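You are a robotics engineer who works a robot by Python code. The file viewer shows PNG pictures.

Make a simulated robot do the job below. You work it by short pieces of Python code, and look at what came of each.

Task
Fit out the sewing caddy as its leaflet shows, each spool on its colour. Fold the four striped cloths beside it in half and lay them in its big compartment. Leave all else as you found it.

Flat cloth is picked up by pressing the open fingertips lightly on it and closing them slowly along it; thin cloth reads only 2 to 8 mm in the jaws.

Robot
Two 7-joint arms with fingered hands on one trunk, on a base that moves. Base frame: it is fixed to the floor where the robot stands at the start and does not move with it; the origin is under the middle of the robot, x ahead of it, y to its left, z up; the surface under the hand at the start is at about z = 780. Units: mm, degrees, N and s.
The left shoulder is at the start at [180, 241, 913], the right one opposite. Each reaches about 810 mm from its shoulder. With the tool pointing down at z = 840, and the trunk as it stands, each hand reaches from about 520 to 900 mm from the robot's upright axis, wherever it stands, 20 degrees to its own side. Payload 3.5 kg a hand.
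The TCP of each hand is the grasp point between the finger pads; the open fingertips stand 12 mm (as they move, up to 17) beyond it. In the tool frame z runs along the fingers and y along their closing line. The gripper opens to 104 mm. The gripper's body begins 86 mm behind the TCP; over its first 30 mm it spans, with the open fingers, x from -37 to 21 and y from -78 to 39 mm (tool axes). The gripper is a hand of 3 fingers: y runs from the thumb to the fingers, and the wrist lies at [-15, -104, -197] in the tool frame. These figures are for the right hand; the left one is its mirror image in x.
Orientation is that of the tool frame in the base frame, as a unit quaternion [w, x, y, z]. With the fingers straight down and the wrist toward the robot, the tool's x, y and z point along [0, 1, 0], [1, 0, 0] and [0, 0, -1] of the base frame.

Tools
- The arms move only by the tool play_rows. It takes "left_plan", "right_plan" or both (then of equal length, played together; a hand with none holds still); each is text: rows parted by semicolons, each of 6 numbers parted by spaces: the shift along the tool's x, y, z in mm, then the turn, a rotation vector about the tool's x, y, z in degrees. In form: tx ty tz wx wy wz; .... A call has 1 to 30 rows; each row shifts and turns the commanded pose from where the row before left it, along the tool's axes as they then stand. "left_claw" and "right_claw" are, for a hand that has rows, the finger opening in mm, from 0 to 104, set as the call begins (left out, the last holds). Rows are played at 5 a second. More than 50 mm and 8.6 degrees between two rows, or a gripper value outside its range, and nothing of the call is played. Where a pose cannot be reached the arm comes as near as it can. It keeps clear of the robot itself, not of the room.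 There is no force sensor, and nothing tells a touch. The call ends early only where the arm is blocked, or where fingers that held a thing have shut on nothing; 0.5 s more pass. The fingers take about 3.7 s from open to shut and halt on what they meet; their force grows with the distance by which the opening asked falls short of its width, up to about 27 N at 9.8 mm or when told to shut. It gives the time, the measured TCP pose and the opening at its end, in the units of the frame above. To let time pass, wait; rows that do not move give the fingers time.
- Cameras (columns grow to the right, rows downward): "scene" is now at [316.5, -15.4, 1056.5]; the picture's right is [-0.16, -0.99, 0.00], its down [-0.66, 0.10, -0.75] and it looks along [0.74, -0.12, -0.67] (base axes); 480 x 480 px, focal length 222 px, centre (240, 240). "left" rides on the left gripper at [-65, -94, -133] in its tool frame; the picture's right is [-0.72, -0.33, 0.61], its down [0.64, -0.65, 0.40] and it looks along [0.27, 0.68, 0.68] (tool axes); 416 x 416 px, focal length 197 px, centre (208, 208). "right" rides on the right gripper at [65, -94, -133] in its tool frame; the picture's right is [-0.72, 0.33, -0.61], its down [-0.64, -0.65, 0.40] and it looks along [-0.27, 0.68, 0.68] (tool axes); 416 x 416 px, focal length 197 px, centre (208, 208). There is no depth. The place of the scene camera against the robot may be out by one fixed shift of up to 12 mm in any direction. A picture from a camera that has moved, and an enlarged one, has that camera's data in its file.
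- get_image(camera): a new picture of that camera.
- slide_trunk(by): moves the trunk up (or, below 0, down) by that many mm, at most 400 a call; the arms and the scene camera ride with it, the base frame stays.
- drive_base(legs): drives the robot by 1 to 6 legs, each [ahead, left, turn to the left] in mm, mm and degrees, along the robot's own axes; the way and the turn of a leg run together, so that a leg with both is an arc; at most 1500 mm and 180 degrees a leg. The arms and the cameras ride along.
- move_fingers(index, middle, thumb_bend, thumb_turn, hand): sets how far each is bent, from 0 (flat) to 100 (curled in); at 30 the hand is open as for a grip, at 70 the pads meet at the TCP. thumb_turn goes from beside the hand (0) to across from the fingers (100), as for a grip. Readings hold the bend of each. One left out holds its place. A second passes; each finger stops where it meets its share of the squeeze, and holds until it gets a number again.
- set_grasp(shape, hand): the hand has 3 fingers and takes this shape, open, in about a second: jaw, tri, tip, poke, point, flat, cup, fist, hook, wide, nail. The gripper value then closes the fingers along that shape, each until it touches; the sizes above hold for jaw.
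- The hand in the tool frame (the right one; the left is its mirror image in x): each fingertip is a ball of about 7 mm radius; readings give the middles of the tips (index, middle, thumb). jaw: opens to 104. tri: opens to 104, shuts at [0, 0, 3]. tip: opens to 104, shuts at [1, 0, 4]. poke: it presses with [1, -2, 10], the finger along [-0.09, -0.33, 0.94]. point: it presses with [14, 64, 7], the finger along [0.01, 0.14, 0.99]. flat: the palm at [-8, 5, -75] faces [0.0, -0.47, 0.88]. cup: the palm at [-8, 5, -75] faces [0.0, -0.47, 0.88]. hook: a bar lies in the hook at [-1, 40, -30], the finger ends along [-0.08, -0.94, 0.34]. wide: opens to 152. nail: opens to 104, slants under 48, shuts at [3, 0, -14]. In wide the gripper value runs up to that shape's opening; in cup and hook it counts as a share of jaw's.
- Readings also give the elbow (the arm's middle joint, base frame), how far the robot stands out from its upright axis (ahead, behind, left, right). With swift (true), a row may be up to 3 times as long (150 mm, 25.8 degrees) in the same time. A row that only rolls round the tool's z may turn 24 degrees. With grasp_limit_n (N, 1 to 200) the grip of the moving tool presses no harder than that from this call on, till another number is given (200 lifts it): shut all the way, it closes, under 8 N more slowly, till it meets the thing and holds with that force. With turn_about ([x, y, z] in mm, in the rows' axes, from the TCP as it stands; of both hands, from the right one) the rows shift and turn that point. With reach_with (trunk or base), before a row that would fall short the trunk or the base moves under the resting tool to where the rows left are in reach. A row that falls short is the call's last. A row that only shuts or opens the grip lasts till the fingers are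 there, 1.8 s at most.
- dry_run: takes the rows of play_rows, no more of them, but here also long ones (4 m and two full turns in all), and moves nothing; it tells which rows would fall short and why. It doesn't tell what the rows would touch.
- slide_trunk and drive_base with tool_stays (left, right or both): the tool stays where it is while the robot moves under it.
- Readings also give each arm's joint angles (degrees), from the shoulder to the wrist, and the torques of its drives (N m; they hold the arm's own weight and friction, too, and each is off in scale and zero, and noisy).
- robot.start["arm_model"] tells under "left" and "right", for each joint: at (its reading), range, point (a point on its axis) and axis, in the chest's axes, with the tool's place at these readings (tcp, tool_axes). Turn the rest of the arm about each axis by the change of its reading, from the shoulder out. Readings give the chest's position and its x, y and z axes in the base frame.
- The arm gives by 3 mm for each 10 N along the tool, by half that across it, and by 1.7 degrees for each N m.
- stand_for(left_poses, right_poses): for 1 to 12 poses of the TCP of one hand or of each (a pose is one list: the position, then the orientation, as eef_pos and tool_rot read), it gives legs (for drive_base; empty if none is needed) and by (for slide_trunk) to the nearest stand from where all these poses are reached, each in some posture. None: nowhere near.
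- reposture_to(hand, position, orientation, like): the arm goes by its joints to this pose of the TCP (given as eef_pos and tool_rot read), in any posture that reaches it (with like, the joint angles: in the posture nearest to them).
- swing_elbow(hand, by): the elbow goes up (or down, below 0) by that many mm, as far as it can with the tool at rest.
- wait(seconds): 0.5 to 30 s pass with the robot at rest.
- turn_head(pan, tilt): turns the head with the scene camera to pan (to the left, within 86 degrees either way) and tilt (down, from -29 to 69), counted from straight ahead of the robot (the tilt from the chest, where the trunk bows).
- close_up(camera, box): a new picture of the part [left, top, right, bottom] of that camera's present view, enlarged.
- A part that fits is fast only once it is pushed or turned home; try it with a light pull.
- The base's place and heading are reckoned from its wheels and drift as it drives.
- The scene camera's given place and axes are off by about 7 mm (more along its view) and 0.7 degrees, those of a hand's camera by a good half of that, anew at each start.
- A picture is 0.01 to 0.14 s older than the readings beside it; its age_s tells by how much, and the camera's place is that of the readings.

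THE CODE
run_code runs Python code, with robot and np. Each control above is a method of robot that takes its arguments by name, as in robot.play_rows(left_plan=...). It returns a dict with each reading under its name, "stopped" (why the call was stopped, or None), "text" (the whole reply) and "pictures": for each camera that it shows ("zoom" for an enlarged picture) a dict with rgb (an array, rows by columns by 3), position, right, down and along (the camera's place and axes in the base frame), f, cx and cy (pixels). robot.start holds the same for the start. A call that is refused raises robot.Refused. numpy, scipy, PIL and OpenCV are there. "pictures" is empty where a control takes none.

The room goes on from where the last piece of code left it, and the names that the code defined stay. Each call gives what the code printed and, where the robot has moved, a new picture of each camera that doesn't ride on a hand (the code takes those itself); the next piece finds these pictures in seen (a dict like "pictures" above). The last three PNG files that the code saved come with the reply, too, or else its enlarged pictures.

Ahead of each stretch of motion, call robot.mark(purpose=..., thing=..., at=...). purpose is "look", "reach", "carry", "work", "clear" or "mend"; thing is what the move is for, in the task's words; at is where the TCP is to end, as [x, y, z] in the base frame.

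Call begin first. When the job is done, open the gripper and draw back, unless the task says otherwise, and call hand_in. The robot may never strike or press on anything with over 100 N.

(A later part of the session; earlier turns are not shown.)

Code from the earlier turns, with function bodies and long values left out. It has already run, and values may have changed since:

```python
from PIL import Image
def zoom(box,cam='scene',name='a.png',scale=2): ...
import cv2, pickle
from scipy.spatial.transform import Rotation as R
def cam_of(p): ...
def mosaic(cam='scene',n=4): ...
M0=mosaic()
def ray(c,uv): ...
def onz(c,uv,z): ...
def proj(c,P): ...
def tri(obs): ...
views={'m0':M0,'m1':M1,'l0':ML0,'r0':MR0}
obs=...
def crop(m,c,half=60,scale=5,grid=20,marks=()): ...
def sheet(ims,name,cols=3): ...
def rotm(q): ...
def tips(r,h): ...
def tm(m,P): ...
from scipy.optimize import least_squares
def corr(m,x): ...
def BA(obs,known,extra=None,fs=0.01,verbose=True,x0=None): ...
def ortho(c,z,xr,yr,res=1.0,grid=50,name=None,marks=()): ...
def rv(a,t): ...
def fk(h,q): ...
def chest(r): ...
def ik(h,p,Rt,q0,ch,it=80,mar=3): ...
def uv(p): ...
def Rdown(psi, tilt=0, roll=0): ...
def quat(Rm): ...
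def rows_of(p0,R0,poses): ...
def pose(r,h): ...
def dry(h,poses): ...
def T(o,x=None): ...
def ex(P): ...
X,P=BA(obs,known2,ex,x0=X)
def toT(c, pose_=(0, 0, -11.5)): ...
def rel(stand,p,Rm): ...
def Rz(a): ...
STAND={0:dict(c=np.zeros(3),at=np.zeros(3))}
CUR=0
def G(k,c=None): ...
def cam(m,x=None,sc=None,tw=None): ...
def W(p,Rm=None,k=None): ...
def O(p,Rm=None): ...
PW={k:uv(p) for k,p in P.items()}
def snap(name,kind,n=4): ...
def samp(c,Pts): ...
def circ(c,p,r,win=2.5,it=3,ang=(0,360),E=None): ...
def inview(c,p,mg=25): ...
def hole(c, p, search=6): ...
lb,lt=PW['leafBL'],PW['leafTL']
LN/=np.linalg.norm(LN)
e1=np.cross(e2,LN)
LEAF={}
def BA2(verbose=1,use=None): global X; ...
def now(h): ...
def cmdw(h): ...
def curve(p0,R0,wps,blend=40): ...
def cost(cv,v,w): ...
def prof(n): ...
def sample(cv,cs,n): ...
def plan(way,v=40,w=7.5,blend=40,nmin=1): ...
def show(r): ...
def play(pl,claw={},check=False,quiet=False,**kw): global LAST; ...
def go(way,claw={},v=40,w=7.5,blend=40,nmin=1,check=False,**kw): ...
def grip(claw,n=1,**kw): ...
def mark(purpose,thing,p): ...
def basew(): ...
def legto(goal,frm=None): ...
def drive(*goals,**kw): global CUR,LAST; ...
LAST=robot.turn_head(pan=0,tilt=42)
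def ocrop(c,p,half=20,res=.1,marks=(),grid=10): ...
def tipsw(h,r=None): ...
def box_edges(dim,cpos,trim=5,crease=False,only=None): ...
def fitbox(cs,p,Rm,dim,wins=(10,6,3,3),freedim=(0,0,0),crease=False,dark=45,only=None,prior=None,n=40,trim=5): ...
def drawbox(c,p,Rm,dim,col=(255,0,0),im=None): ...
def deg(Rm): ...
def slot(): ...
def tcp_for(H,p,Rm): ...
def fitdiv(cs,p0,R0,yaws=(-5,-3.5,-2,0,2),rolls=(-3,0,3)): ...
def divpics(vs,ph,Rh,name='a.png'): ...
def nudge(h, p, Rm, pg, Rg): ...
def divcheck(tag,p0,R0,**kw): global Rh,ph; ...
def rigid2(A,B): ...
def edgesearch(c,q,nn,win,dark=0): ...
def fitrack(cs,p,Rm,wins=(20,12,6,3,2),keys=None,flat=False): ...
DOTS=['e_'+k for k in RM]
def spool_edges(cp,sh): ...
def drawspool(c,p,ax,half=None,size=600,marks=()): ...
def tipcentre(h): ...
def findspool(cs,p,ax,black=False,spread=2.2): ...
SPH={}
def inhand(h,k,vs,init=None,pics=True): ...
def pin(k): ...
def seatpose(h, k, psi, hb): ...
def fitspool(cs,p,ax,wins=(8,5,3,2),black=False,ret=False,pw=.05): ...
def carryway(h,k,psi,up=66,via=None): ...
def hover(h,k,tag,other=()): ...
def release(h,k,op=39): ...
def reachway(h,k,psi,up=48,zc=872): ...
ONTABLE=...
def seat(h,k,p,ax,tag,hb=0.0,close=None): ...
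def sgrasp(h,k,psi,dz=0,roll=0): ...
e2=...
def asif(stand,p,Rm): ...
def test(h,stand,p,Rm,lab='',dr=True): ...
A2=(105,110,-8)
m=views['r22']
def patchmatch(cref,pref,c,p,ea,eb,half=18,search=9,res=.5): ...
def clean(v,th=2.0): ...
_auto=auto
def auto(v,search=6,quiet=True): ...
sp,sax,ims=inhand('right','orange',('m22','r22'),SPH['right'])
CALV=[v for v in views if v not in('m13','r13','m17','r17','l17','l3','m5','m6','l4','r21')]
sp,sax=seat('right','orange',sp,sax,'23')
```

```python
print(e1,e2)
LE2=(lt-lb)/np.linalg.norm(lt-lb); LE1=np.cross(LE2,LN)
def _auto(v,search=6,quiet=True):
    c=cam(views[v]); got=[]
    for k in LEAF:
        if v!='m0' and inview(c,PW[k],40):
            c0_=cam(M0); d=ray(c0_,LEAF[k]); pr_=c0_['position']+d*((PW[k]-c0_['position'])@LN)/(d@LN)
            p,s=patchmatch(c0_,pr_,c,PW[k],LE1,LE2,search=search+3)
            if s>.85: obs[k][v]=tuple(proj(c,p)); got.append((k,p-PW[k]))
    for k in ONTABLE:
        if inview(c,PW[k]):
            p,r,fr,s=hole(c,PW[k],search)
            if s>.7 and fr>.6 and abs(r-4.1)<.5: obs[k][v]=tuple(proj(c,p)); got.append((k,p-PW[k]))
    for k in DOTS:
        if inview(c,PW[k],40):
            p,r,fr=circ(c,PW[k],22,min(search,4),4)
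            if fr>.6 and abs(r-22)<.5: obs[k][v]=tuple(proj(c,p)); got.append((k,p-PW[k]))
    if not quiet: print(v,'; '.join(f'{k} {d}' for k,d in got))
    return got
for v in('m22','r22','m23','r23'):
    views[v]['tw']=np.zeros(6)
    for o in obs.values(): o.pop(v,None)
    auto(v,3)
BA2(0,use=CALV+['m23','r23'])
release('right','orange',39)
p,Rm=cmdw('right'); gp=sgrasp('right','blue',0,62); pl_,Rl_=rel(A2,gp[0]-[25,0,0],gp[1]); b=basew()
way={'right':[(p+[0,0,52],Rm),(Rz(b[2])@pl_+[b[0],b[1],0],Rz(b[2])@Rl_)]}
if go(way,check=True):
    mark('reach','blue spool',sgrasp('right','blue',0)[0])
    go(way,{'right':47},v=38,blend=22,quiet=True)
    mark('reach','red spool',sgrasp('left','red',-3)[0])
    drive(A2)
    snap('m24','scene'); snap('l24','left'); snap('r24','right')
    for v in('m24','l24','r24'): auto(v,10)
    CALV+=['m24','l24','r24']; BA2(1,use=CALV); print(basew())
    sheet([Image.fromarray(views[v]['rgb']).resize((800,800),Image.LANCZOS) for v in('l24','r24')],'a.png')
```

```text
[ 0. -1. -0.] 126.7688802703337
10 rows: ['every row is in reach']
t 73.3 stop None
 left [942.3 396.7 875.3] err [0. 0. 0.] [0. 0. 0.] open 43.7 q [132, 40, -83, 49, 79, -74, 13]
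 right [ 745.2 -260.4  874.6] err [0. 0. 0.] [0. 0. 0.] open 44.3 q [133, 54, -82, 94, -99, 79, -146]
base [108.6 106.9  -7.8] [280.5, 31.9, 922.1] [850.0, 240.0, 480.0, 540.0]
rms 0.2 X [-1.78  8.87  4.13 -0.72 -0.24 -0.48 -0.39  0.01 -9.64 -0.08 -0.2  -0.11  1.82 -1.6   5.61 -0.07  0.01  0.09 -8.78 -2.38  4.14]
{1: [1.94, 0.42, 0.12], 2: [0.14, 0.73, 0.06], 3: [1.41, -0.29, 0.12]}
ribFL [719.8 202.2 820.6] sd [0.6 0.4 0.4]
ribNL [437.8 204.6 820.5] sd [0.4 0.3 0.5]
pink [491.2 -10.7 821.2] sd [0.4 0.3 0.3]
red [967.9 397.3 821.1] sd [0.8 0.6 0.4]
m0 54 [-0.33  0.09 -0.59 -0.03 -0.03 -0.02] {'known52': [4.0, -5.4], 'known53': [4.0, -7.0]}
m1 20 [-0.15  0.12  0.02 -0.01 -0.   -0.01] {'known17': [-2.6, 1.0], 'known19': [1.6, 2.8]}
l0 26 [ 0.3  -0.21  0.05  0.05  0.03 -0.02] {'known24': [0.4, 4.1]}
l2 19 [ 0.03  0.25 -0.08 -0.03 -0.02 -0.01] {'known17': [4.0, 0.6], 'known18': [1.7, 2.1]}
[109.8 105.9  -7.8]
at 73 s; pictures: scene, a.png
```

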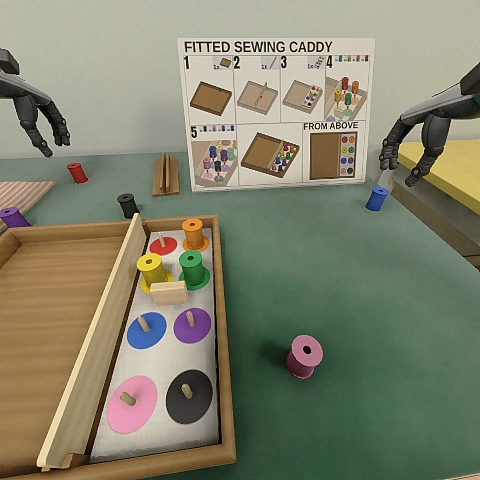

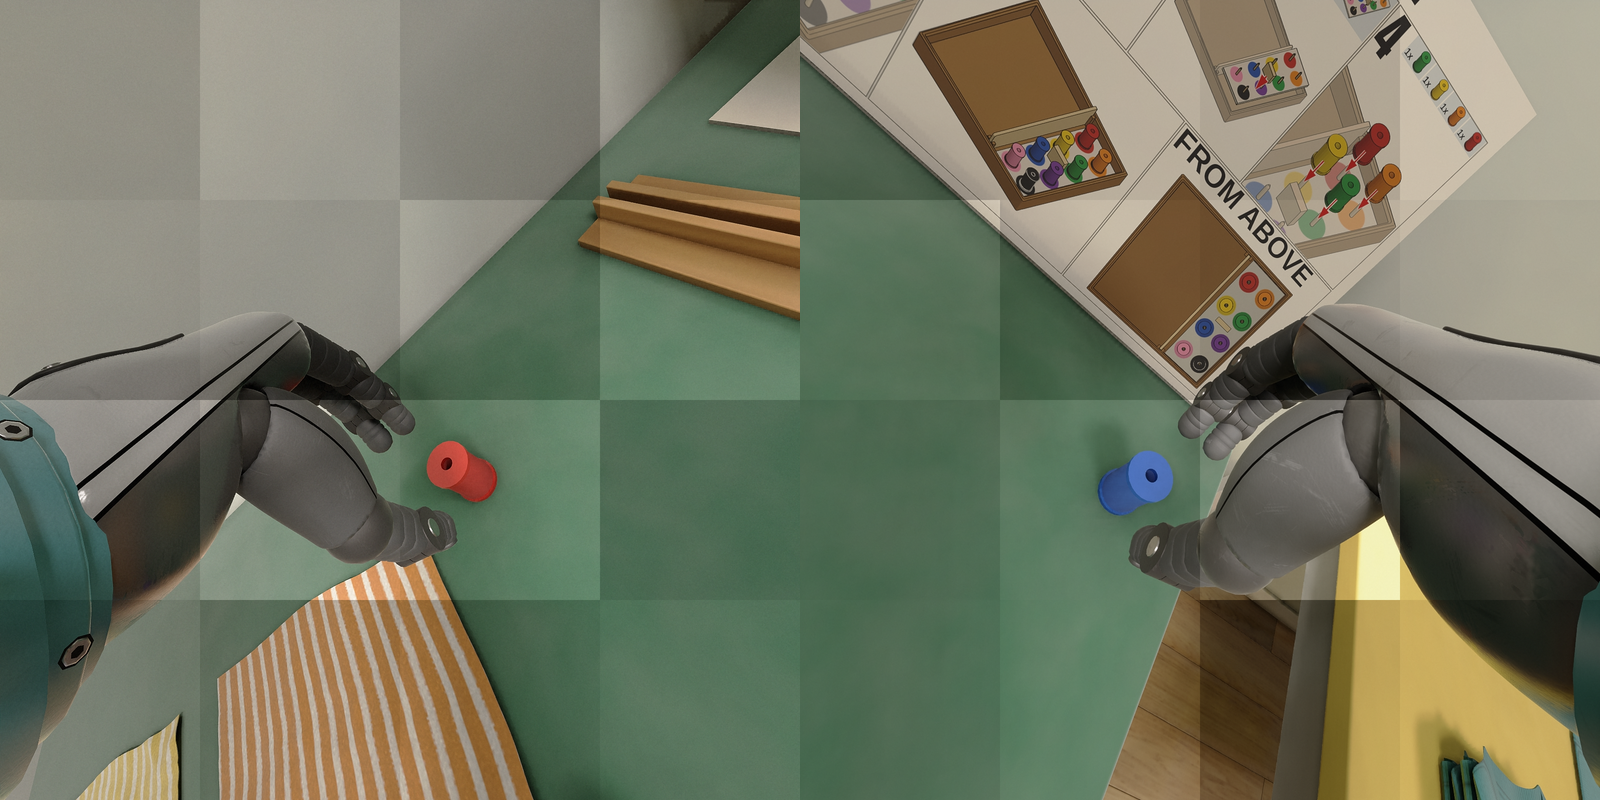

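```python
gl,gr=sgrasp('left','red',-3),sgrasp('right','blue',0)
way={'left':[(gl[0]+[0,0,32],gl[1]),gl],'right':[(gr[0]+[0,0,32],gr[1]),gr]}
if go(way,check=True):
    go(way,v=16,blend=14)
    grip({'left':0,'right':0},2,grasp_limit_n=9)
    ONTABLE-={'red','blue'}
    snap('m25','scene'); snap('l25','left'); snap('r25','right')
    _,_,i1=inhand('left','red',('m25','l25')); _,_,i2=inhand('right','blue',('m25','r25')); sheet(i1+i2,'a.png',2)
    for h in('left','right'): print(LAST[h+'_fingertips'])
```

```text
2 rows: ['every row is in reach']
t 75.2 stop None
 left [968.2 394.8 813.9] err [0.2 0.1 0.3] [-0.   0.2 -0.2] open 43.7 q [124, 37, -82, 42, 78, -67, 10]
 right [ 770.6 -262.4  813.8] err [0.4 0.  0.1] [0.1 0.1 0. ] open 44.3 q [126, 53, -84, 93, -104, 72, -146] left joints allow a turn about the tool's z of: [20.0, -50.0] right joints allow a turn about the tool's z of: [130.0, -10.0]
t 77.0 stop None
 left [968.3 394.5 814.1] err [ 0.2 -0.2  0.5] [-0.   0.2 -0.2] open 18.9 q [124, 37, -82, 42, 78, -67, 10]
 right [ 770.5 -262.4  813.7] err [0.3 0.  0. ] [0.1 0.1 0. ] open 20.5 q [126, 53, -84, 93, -104, 72, -146] left joints allow a turn about the tool's z of: [20.0, -50.0] right joints allow a turn about the tool's z of: [130.0, -10.0]
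red top [966.  396.7 821.5] tilt [ 0.5 -1. ] inliers 124 [65, 74] in hand [ 2.  -2.4 -7.4] [-1.   0.4]
blue top [ 771.4 -266.7  820.7] tilt [ 1.2 -0.5] inliers 157 [82, 79] in hand [-4.3  0.8 -7. ] [-0.5  1.1]
[[-6.6, 14.9, 4.5], [10.9, 16.1, 4.4], [0.3, -21.0, 3.4]]
[[6.5, 17.0, 3.6], [-11.3, 18.4, 4.6], [-0.4, -19.4, 3.3]]
at 77 s; pictures: scene, a.png
```

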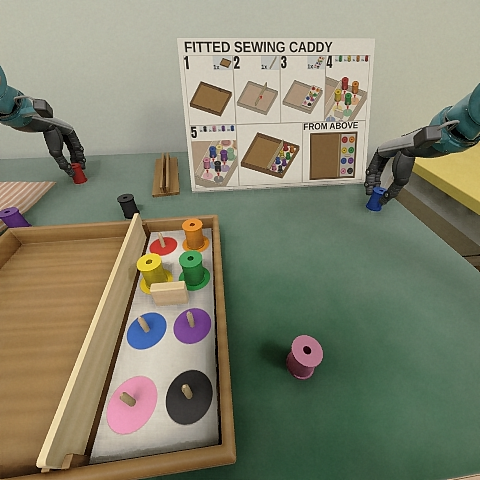

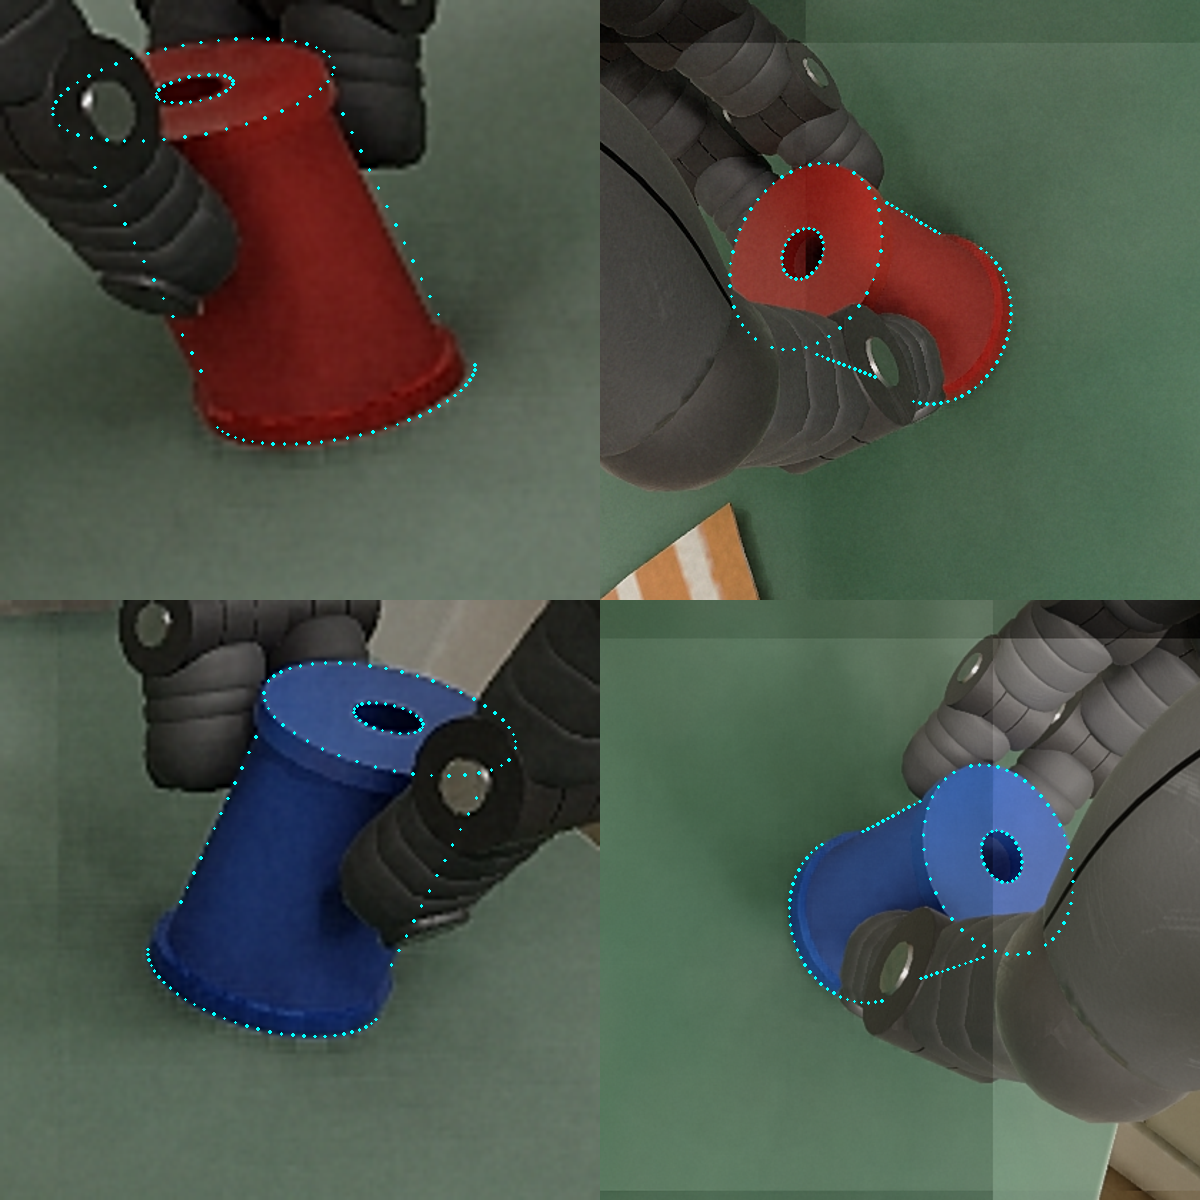

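```python
mark('carry','red spool',seatpose('left','red',-30,0)[0])
pl_,Rl_=cmdw('left'); pr_,Rr2=cmdw('right')
go({'left':[(pl_+[0,0,50],Rl_),(pl_+[-50,-70,76],Rdown(-18))],'right':[(pr_+[0,0,50],Rr2),(pr_+[-20,70,76],Rdown(10))]},v=36,blend=30,quiet=True)
B2=(0,122,0); drive(B2)
snap('m26','scene'); snap('l26','left'); snap('r26','right')
for v in('m26','l26','r26'): auto(v,10)
CALV+=['m26','l26','r26']; BA2(0,use=CALV); print(basew(),STAND[CUR])
tg=seatpose('left','red',-30,35)
way={'left':[(tg[0]+[10,10,20],tg[1]),tg]}
if go(way,check=True):
    go(way,v=34,blend=22)
    sp,sax=hover('left','red','27')
```

```text
t 80.2 stop None
 left [775.6 447.7 889.8] err [0. 0. 0.] [0. 0. 0.] open 15.8 q [132, 40, -80, 58, 84, -76, 8]
 right [679.6 -88.  889.8] err [0. 0. 0.] [0. 0. 0.] open 19.2 q [134, 47, -81, 94, -96, 79, -148]
base [  5.  121.6   0. ] [186.3, 89.0, 921.2] [830.0, 240.0, 480.0, 510.0]
[  2.6 123.9   0. ] {'at': array([ 27.9, 118.9,   0. ]), 'c': array([-1. ,  1.8,  0.1])}
10 rows: ['every row is in reach']
t 82.9 stop None
 left [684.6 153.8 867.2] err [-0.1 -0.4  0.2] [-0.1  0.1  0.1] open 15.8 q [130, 22, -80, 84, 81, -74, 35]
 right [677.  -85.4 889.7] err [-0.2  0.2 -0.1] [0. 0. 0.] open 19.2 q [134, 47, -81, 94, -96, 79, -148] left joints allow a turn about the tool's z of: [70.0, -100.0]
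red top [683.2 155.9 873.9] tilt [-0.4 -0. ] inliers 152 [79, 81] in hand [ 1.  -2.2 -6.7] [-1.4  0.1]
bottom - pin tip [-0.2 -1.4  5. ] pin [683.6 157.3 828.9] [[-6.7, 15.6, 4.9], [11.2, 14.4, 3.1], [-0.8, -20.8, 3.7]]
at 83 s; pictures: scene, a.png
```

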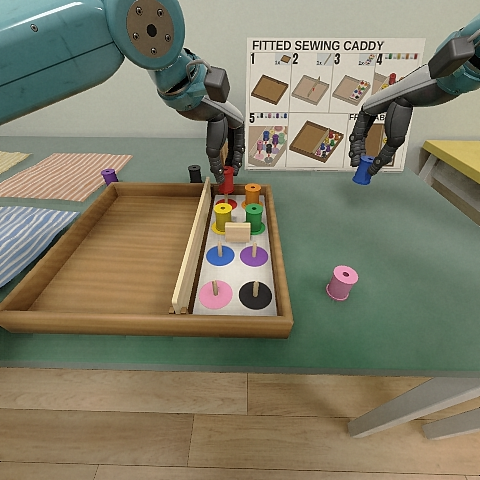

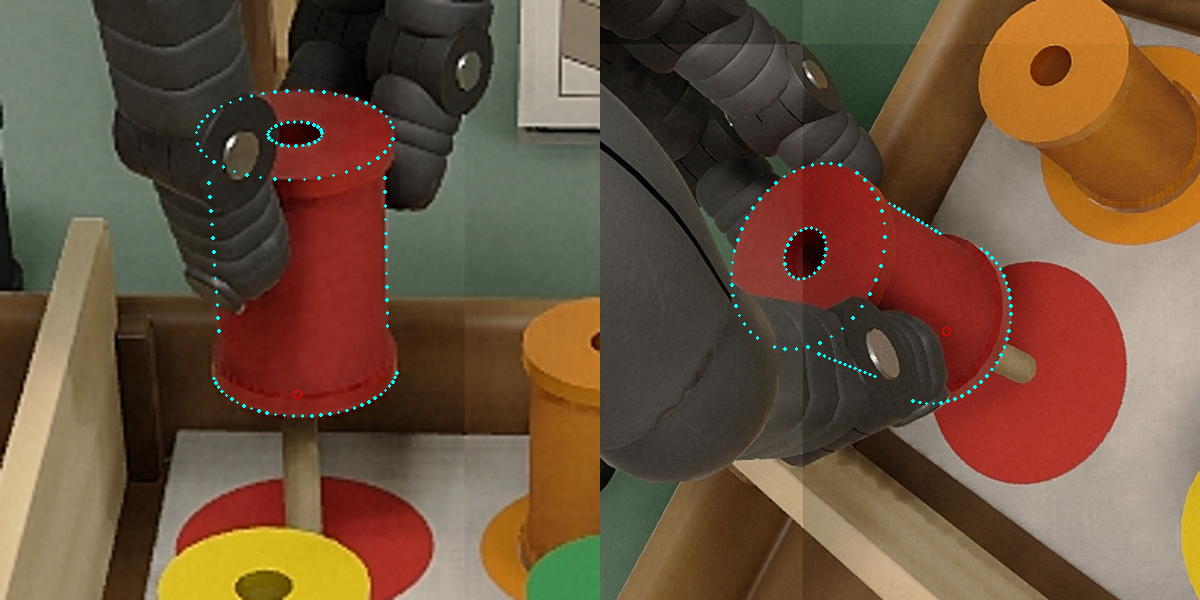

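```python
sp,sax=seat('left','red',sp,sax,'28')
err=sp-40*sax-PW['e_red']
if np.abs(err).max()<1.6:
    release('left','red',38)
    way={'left':reachway('left','purple',-8,52,876)}
    tg=seatpose('right','blue',30,35); way['right']=[(tg[0]+[10,-16,22],tg[1]),tg]
    if go(way,check=True):
        mark('carry','blue spool',seatpose('right','blue',30,0)[0])
        go(way,{'left':47},v=36,blend=22)
        ONTABLE-={'purple'}
        sp,sax=hover('right','blue','29')
```

```text
t 84.9 stop None
 left [684.8 155.7 832.5] err [-0.1  0.3 -0.1] [-0.1  0.2  0.1] open 15.8 q [126, 23, -81, 87, 78, -72, 37]
 right [677.1 -85.5 889.6] err [-0.1  0.1 -0.2] [0. 0. 0.] open 19.5 q [134, 47, -81, 94, -96, 79, -148] left joints allow a turn about the tool's z of: [80.0, -110.0]
red top [683.8 157.7 839.4] tilt [ 0.4 -0. ] inliers 136 [61, 81] in hand [ 1.1 -1.9 -6.9] [-1.2  0.4]
seat error [-0.1  0.4  0. ]
11 rows: ['every row is in reach']
t 89.8 stop None
 left [781.1 431.  813.5] err [-0.4  0.6 -0.1] [ 0.1  0.2 -0.1] open 45.0 q [124, 42, -82, 66, 79, -68, 17]
 right [540.1 162.4 867.1] err [-0.6  0.5 -0.2] [0.1 0.1 0. ] open 19.5 q [138, 18, -82, 111, -101, 81, -113] left joints allow a turn about the tool's z of: [40.0, -90.0] right joints allow a turn about the tool's z of: [120.0, -40.0]
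blue top [540.7 158.6 875.3] tilt [-1.3 -0.5] inliers 118 [51, 69] in hand [-3.8 -1.3 -8.2] [-0.1 -0.3]
bottom - pin tip [-1.8  0.4  6.4] pin [543.4 158.6 828.9] [[7.4, 15.8, 4.2], [-10.7, 18.3, 3.3], [0.3, -18.3, 2.8]]
at 90 s; pictures: scene, b.png, a.png
```

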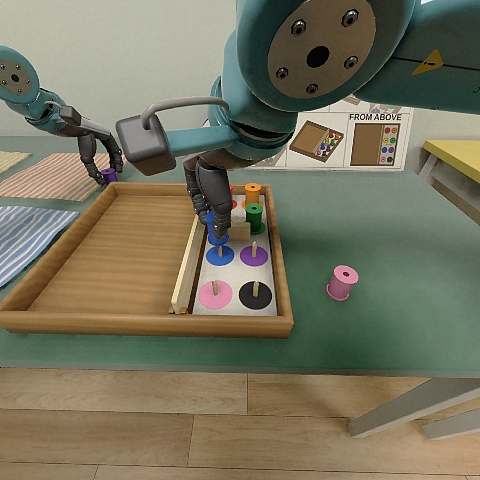

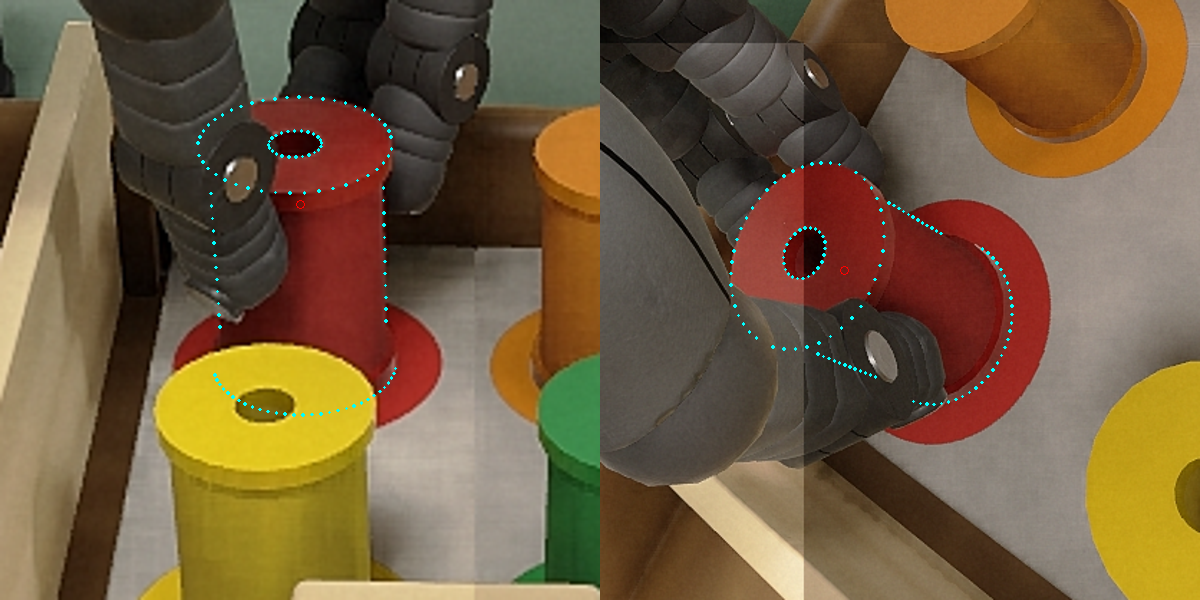

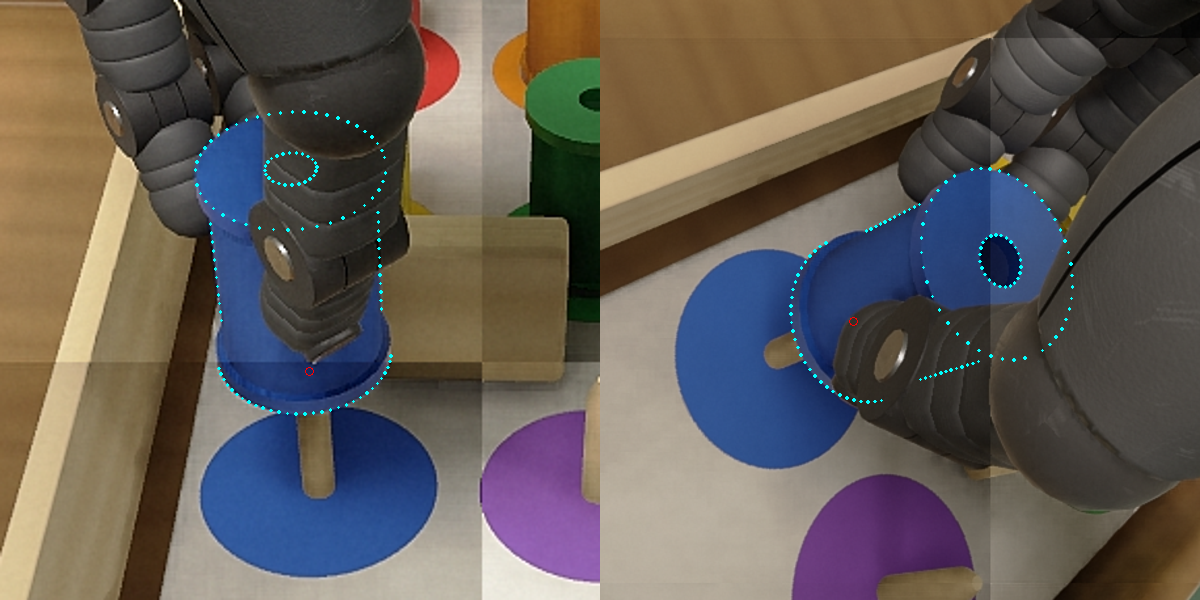

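```python
def seat(h,k,p,ax,tag,hb=0.0,close=None,dpsi=0):
    Q=R.align_vectors([[0,0,1]],[ax])[0].as_matrix(); pc,Rc=cmdw(h); pm,Rm_=now(h); pc=(pc+pm)/2
    z0=p[2]-40-PW['e_'+k][2]
    zs=[max(32.5,z0-2),31,27.5,22,15,8,3,hb]; fr=[0,0,0,.25,.5,.8,1,1]
    pl={h:[(PW['e_'+k]+[0,0,z+40]+Rz(dpsi*f)@Q@(pc-p),Rz(dpsi*f)@Q@Rc) for z,f in zip(zs,fr)]}
    if close: pl[close]=[cmdw(close)]*len(zs)
    play(pl,{close:0} if close else {})
    vs=('m'+tag,h[0]+tag); snap(vs[0],'scene'); snap(vs[1],h)
    for v in vs: auto(v,3,True)
    BA2(0,use=CALV+list(vs))
    p,ax,ims=inhand(h,k,vs,SPH[h]); print('seat error',p-40*ax-PW['e_'+k]); sheet(ims,'b.png'); return p,ax
sp,sax=seat('right','blue',sp,sax,'30',close='left',dpsi=-5)
snap('l30','left'); _,_,i1=inhand('left','purple',('m30','l30')); sheet(i1,'a.png'); print(LAST['left_fingertips'])
```

```text
t 91.8 stop None
 left [781.2 430.9 814.2] err [-0.3  0.4  0.6] [-0.1  0.2 -0.2] open 21.1 q [124, 42, -82, 66, 79, -68, 17]
 right [542.3 162.4 831.6] err [-0.9  0.1  0.3] [ 0.1 -0.   0.3] open 19.5 q [136, 17, -85, 113, -105, 81, -106] left joints allow a turn about the tool's z of: [40.0, -90.0] right joints allow a turn about the tool's z of: [120.0, -50.0]
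blue top [542.8 158.2 839.5] tilt [-0.2 -0.2] inliers 115 [49, 71] in hand [-4.1 -1.3 -7.8] [-0.3 -0.5]
seat error [-0.4 -0.3  0. ]
purple top [779.2 432.5 821.3] tilt [0.8 0.7] inliers 130 [63, 75] in hand [ 1.3 -2.2 -7.1] [0.6 0.5]
[[-7.0, 16.8, 3.8], [10.8, 16.2, 3.7], [-1.0, -20.0, 3.0]]
at 92 s; pictures: scene, b.png, a.png
```

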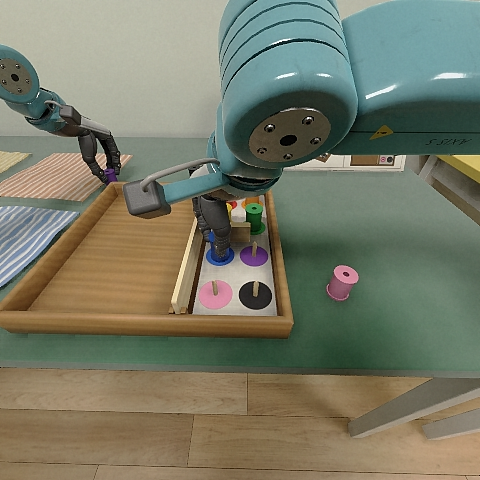

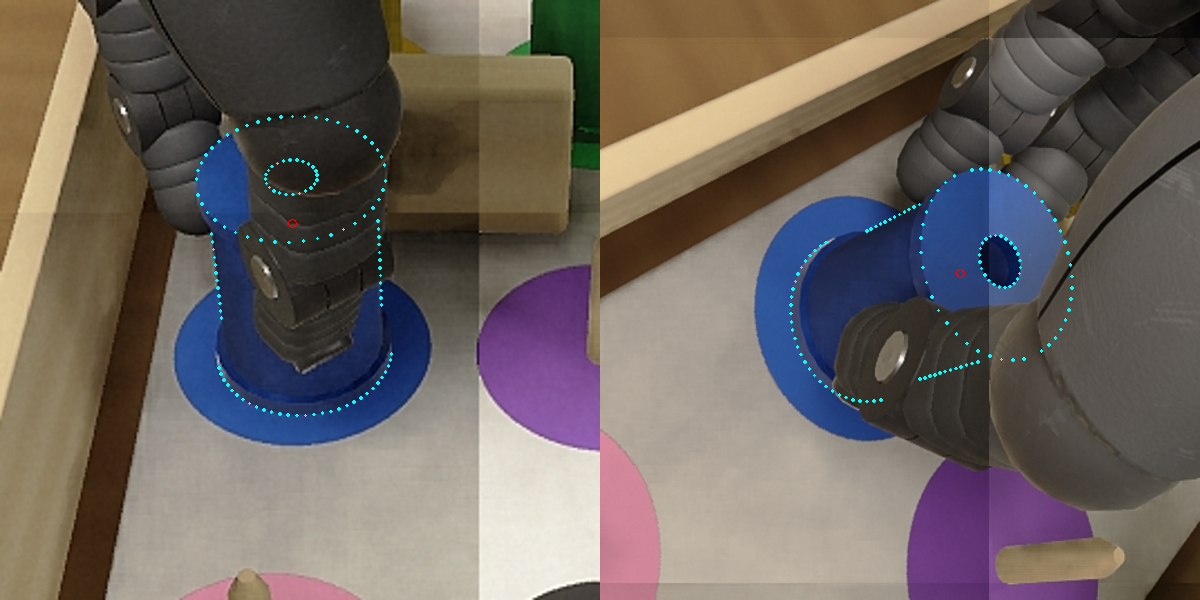

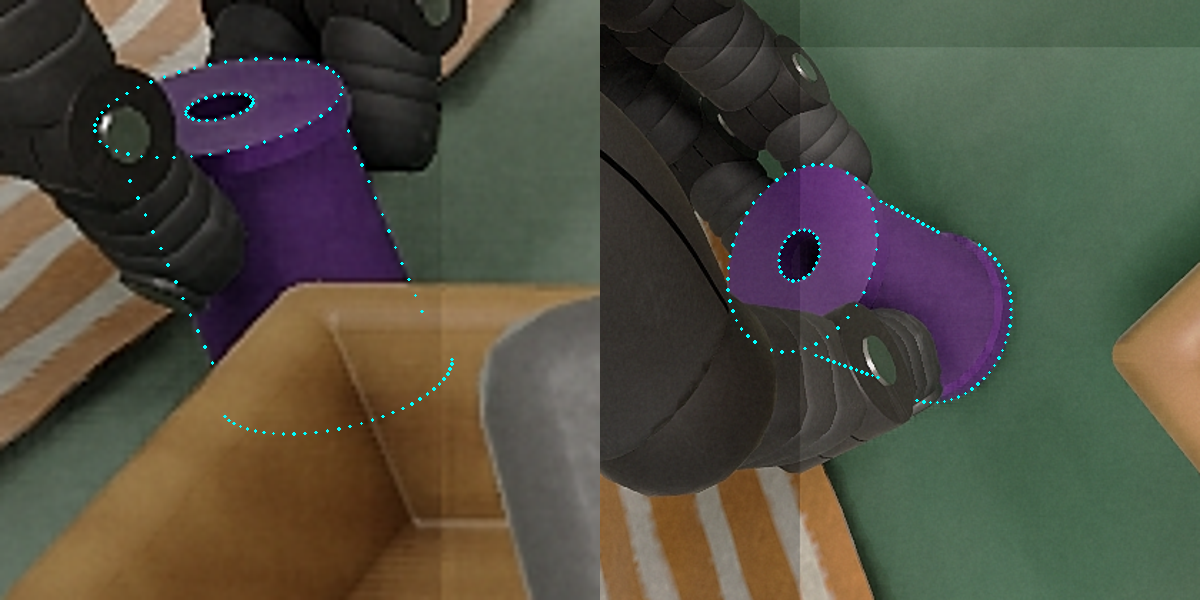

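```python
def carryway(h,k,psi,up=74,via=None):
    p,Rm=cmdw(h); tg=seatpose(h,k,psi,35); top=np.array([p[0],p[1],p[2]+up]); over=tg[0]+[0,0,22]; d=top-over; d[2]=0
    return [(top,Rm)]+(via or [])+[(over+d/np.linalg.norm(d)*8,tg[1]),tg]
release('right','blue',34)
way={'right':reachway('right','pink',35,52,878),'left':carryway('left','purple',-30)}
if go(way,check=True,v=38,blend=20):
    mark('carry','purple spool',seatpose('left','purple',-30,0)[0])
    go(way,{'right':47},v=38,blend=20)
    ONTABLE-={'pink'}
    sp,sax=hover('left','purple','31')
```

```text
15 rows: ['every row is in reach']
t 97.1 stop None
 left [544.2 104.4 867.7] err [-0.1  0.   0.4] [0.1 0.  0. ] open 20.1 q [136, 20, -80, 112, 79, -82, 64]
 right [489.2  -8.2 813.8] err [-0.7  0.2  0.1] [ 0.2  0.3 -0.1] open 44.0 q [128, 57, -77, 140, -97, 76, -128] left joints allow a turn about the tool's z of: [140.0, -130.0] right joints allow a turn about the tool's z of: [70.0, -30.0]
purple top [544.9 110.3 874.4] tilt [1.7 4. ] inliers 109 [45, 65] in hand [ 5.6 -2.3 -6.7] [ 5.  -0.1]
bottom - pin tip [0.8 1.  5.7] pin [542.9 106.5 828.9] [[-5.8, 13.7, 3.1], [11.1, 16.5, 3.4], [-1.4, -18.8, 3.7]]
at 97 s; pictures: scene, a.png
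```

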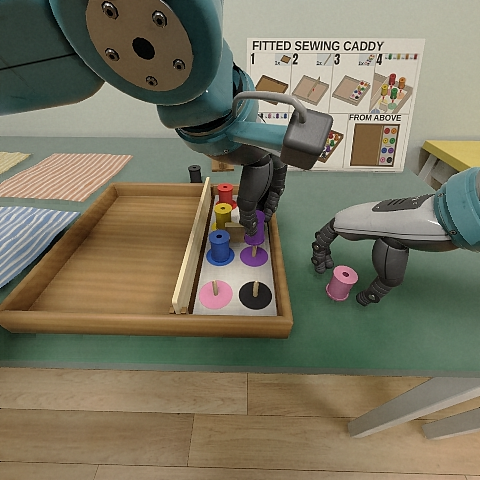

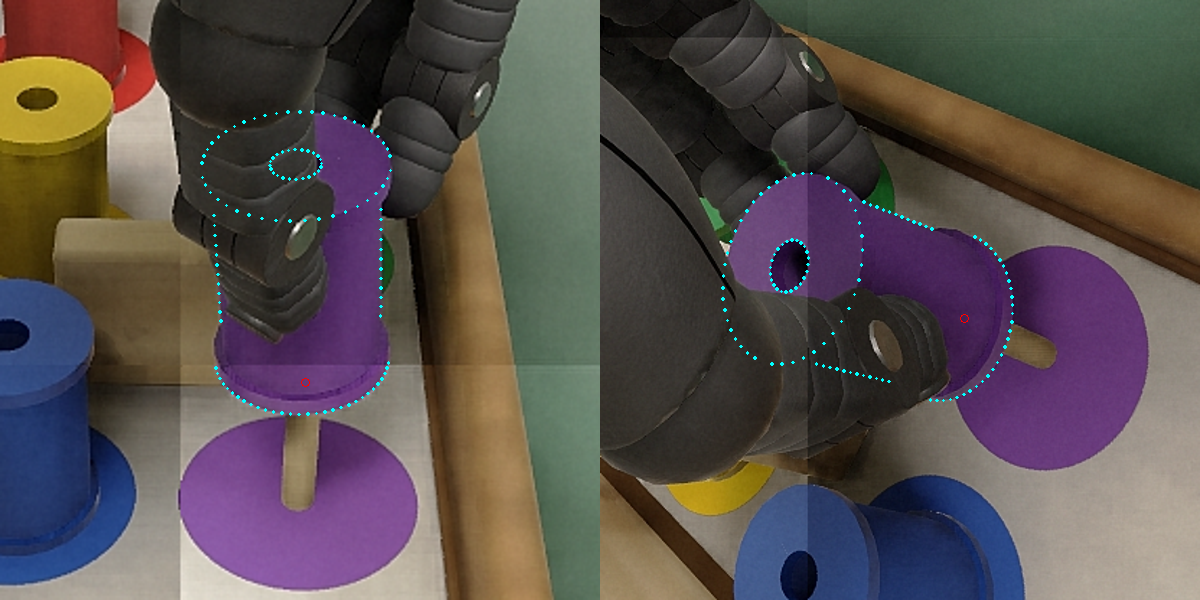

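```python
sp,sax=seat('left','purple',sp,sax,'32',close='right')
snap('r32','right'); _,_,i1=inhand('right','pink',('m32','r32')); sheet(i1,'a.png'); print(LAST['right_fingertips'])
```

```text
t 99.1 stop None
 left [542.2 100.8 832.4] err [-0.3 -0.3  0.4] [0.  0.3 0. ] open 19.2 q [135, 17, -84, 114, 75, -83, 67]
 right [489.4  -8.2 813.6] err [-0.6  0.3 -0.1] [ 0.2  0.3 -0.1] open 19.5 q [128, 57, -77, 140, -97, 76, -128] left joints allow a turn about the tool's z of: [150.0, -120.0] right joints allow a turn about the tool's z of: [70.0, -30.0]
purple top [542.5 106.  839.8] tilt [-0.6 -2.3] inliers 109 [51, 64] in hand [ 5.3 -2.3 -6.9] [2.5 0.3]
seat error [0.  1.1 0.4]
pink top [491.7 -12.  821.1] tilt [ 1.4 -0.5] inliers 164 [89, 76] in hand [-4.5 -0.3 -7.6] [-0.8  0.8]
[[7.4, 15.8, 4.4], [-11.3, 18.2, 4.0], [-0.7, -18.1, 2.6]]
at 99 s; pictures: scene, b.png, a.png
```

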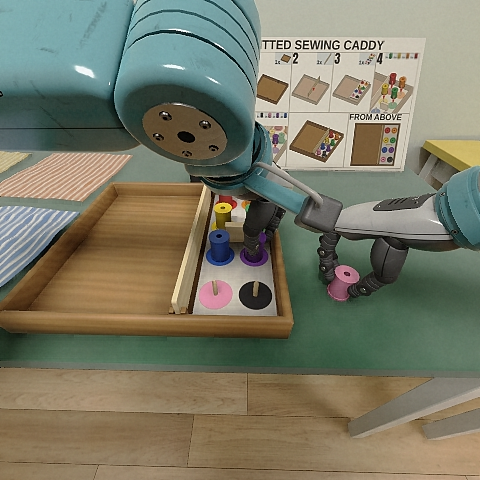

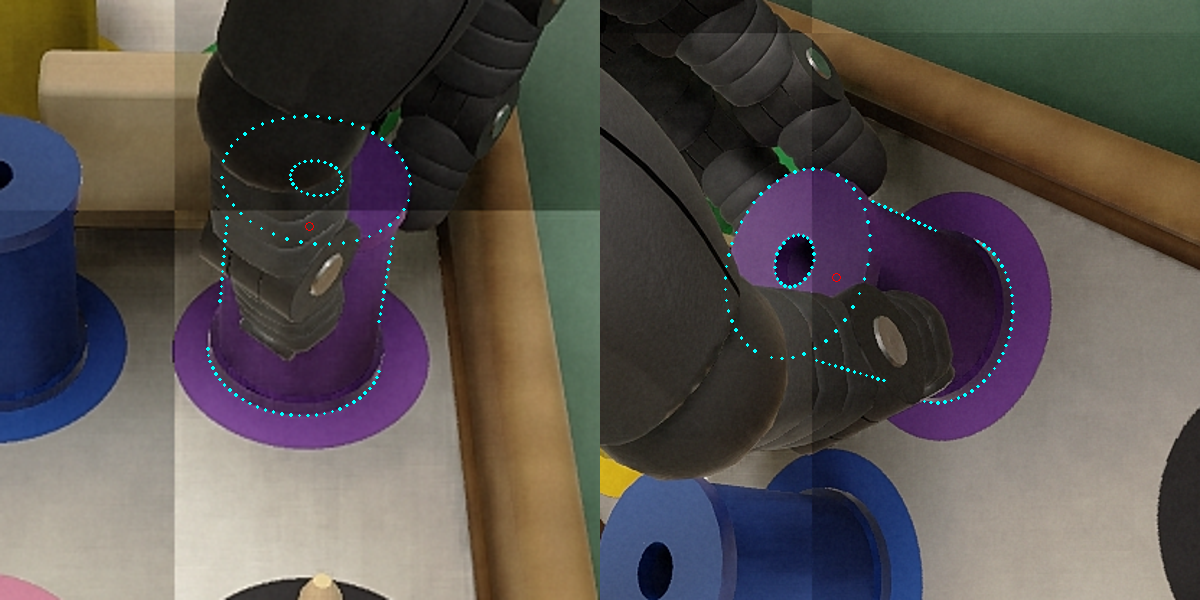

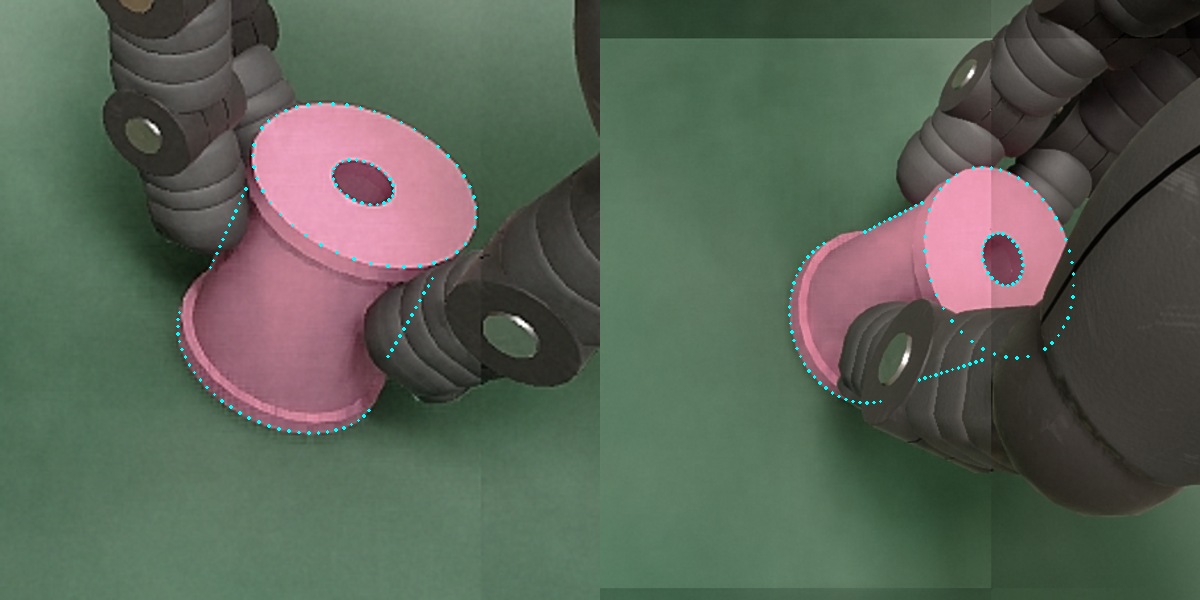

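```python
release('left','purple',35)
way={'left':reachway('left','black',-20,52,878),'right':carryway('right','pink',26)}
if go(way,check=True,v=36,blend=20):
    mark('carry','pink spool',seatpose('right','pink',26,0)[0])
    go(way,{'left':47},v=36,blend=20)
    ONTABLE-={'black'}
    sp,sax=hover('right','pink','33')
```

```text
13 rows: ['every row is in reach']
t 103.8 stop None
 left [804.3 237.  812.8] err [-0.4  0.3 -0.8] [ 0.2  0.1 -0.1] open 44.6 q [125, 16, -84, 52, 80, -66, 18]
 right [471.6 163.4 866.5] err [-0.2  0.2 -0.2] [0.  0.1 0.2] open 18.9 q [144, 16, -81, 122, -97, 86, -96] left joints allow a turn about the tool's z of: [30.0, -60.0] right joints allow a turn about the tool's z of: [300.0, -60.0]
pink top [472.1 160.  874.9] tilt [-0.6  1.2] inliers 109 [45, 67] in hand [-3.4 -0.9 -8.4] [0.6 0.7]
bottom - pin tip [-0.8  0.   6. ] pin [473.4 159.2 828.9] [[5.5, 14.6, 4.0], [-11.3, 18.2, 4.0], [0.5, -17.5, 3.2]]
at 104 s; pictures: scene, a.png
```

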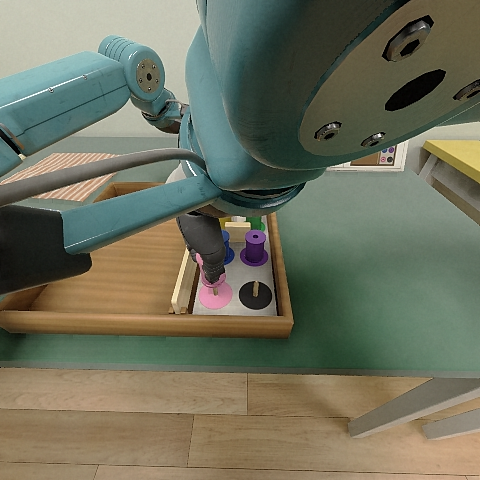

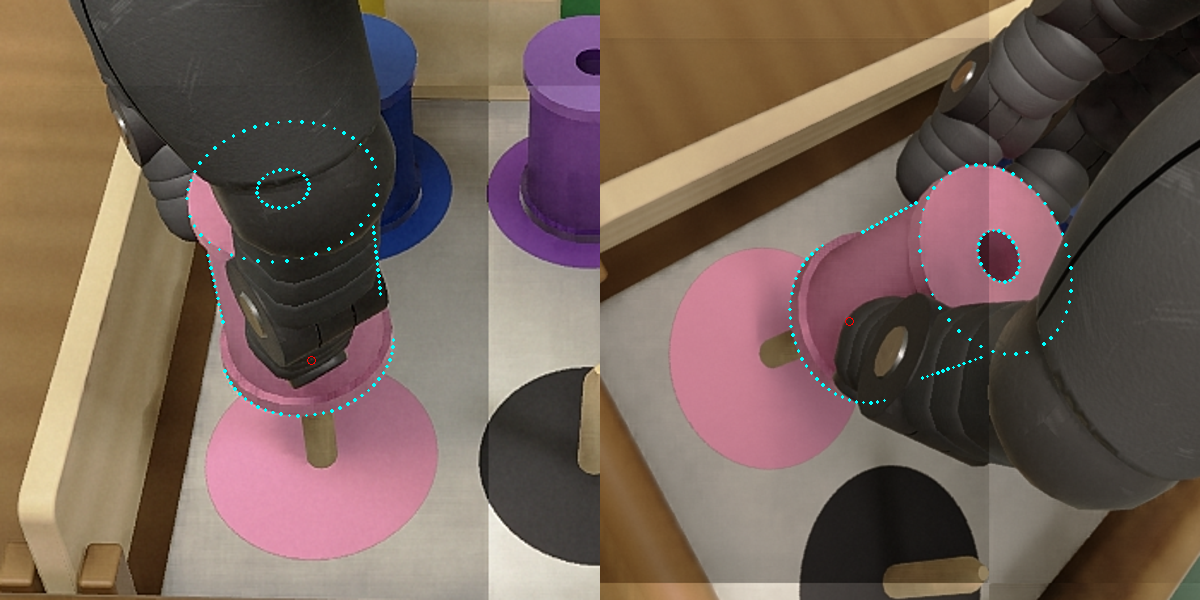

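```python
tg=seatpose('right','pink',24,0)
if go({'right':[tg]},check=True):
    sp,sax=seat('right','pink',sp,sax,'34',close='left',dpsi=-2)
    snap('l34','left'); _,_,i1=inhand('left','black',('l34',)); sheet([Image.fromarray((255*(np.array(i)/255.)**.55).astype(np.uint8)) for i in i1],'a.png'); print(LAST['left_fingertips'])
```

```text
1 rows: ['every row is in reach']
t 105.7 stop None
 left [804.2 236.7 812.9] err [-0.6  0.1 -0.7] [ 0.   0.2 -0.1] open 18.3 q [125, 16, -84, 52, 80, -66, 18]
 right [472.8 162.8 831. ] err [-0.2  0.  -0.2] [-0.  0. -0.] open 18.9 q [140, 16, -84, 126, -103, 85, -90] left joints allow a turn about the tool's z of: [30.0, -60.0] right joints allow a turn about the tool's z of: [290.0, -60.0]
pink top [472.9 159.1 839.8] tilt [-0.6  0.2] inliers 113 [45, 72] in hand [-3.4 -1.2 -8.8] [0.9 0.2]
seat error [-0.1 -0.3  0.3]
black top [803.6 239.9 821.3] tilt [ 0.6 -1.3] inliers 99 [109] in hand [ 2.8 -1.6 -8.4] [-1.1  0.8]
[[-6.0, 15.3, 4.7], [10.9, 16.3, 4.4], [-0.5, -19.0, 3.4]]
at 106 s; pictures: scene, b.png, a.png
```

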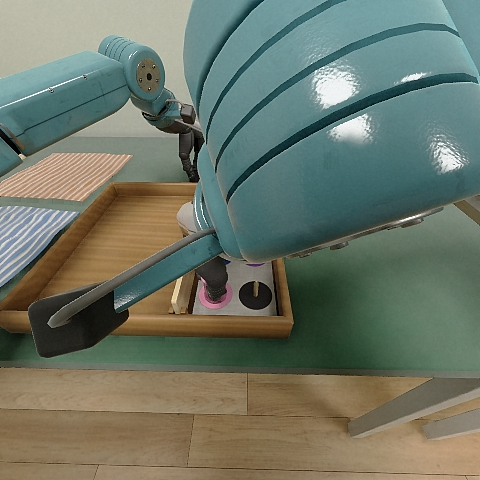

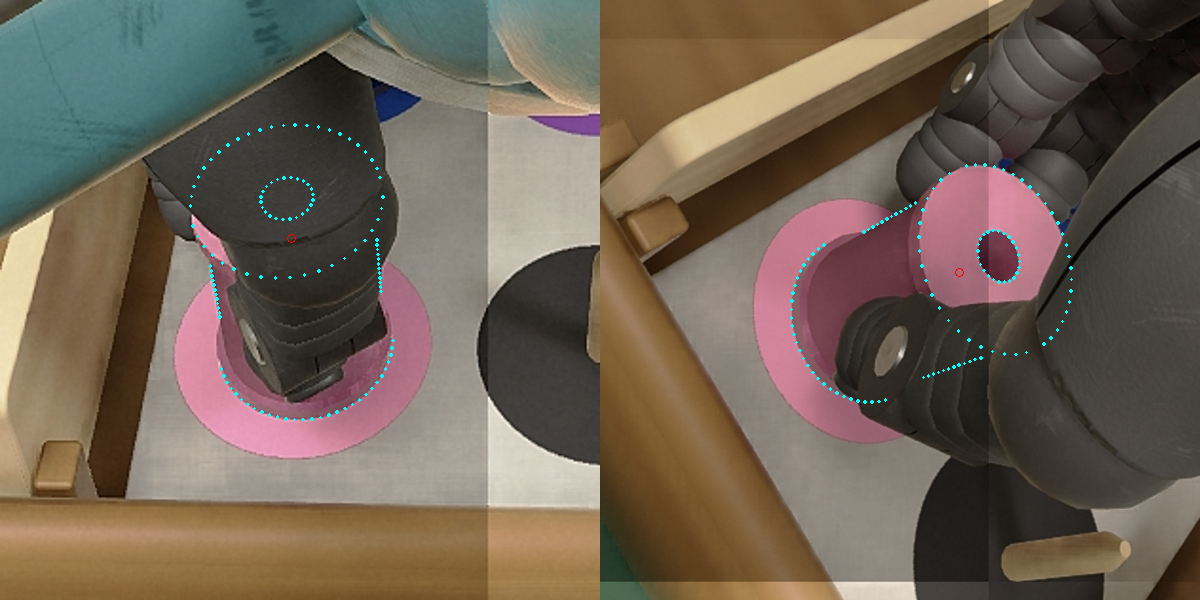

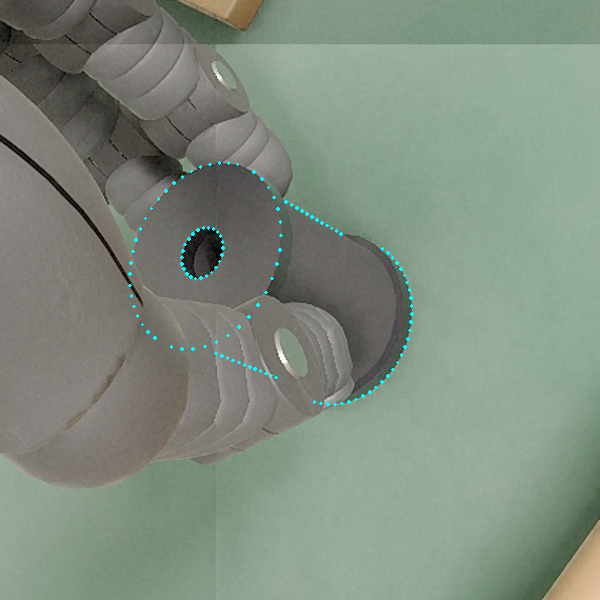

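```python
release('right','pink',34)
p,Rm=cmdw('right')
way={'right':[(p+[0,0,52],Rm),((560,-70,920),Rdown(40))],'left':carryway('left','black',-40)}
if go(way,check=True,v=38,blend=20):
    mark('carry','black spool',seatpose('left','black',-40,0)[0])
    go(way,v=38,blend=20)
    sp,sax=hover('left','black','35')
    im=Image.open('a.png'); Image.fromarray((255*(np.array(im)/255.)**.6).astype(np.uint8)).save('a.png')
```

```text
13 rows: ['every row is in reach']
t 110.8 stop None
 left [471.4 103.2 866.7] err [-0.8 -0.7  0.6] [-0.1  0.1  0.1] open 18.0 q [137, 23, -76, 124, 84, -80, 67]
 right [560.3 -69.8 919.7] err [ 0.3  0.2 -0.3] [0.  0.1 0. ] open 33.8 q [136, 57, -71, 112, -79, 83, -160] left joints allow a turn about the tool's z of: [200.0, -150.0] right joints allow a turn about the tool's z of: [160.0, -10.0]
black top [472.5 106.1 874.6] tilt [0.8 0.4] inliers 133 [44, 108] in hand [ 2.8 -1.  -8. ] [-0.4  1.1]
bottom - pin tip [-0.9 -1.4  5.7] pin [472.8 107.2 828.9] [[-6.0, 15.3, 4.7], [11.2, 17.0, 4.2], [0.9, -19.1, 3.2]]
at 111 s; pictures: scene, a.png
```

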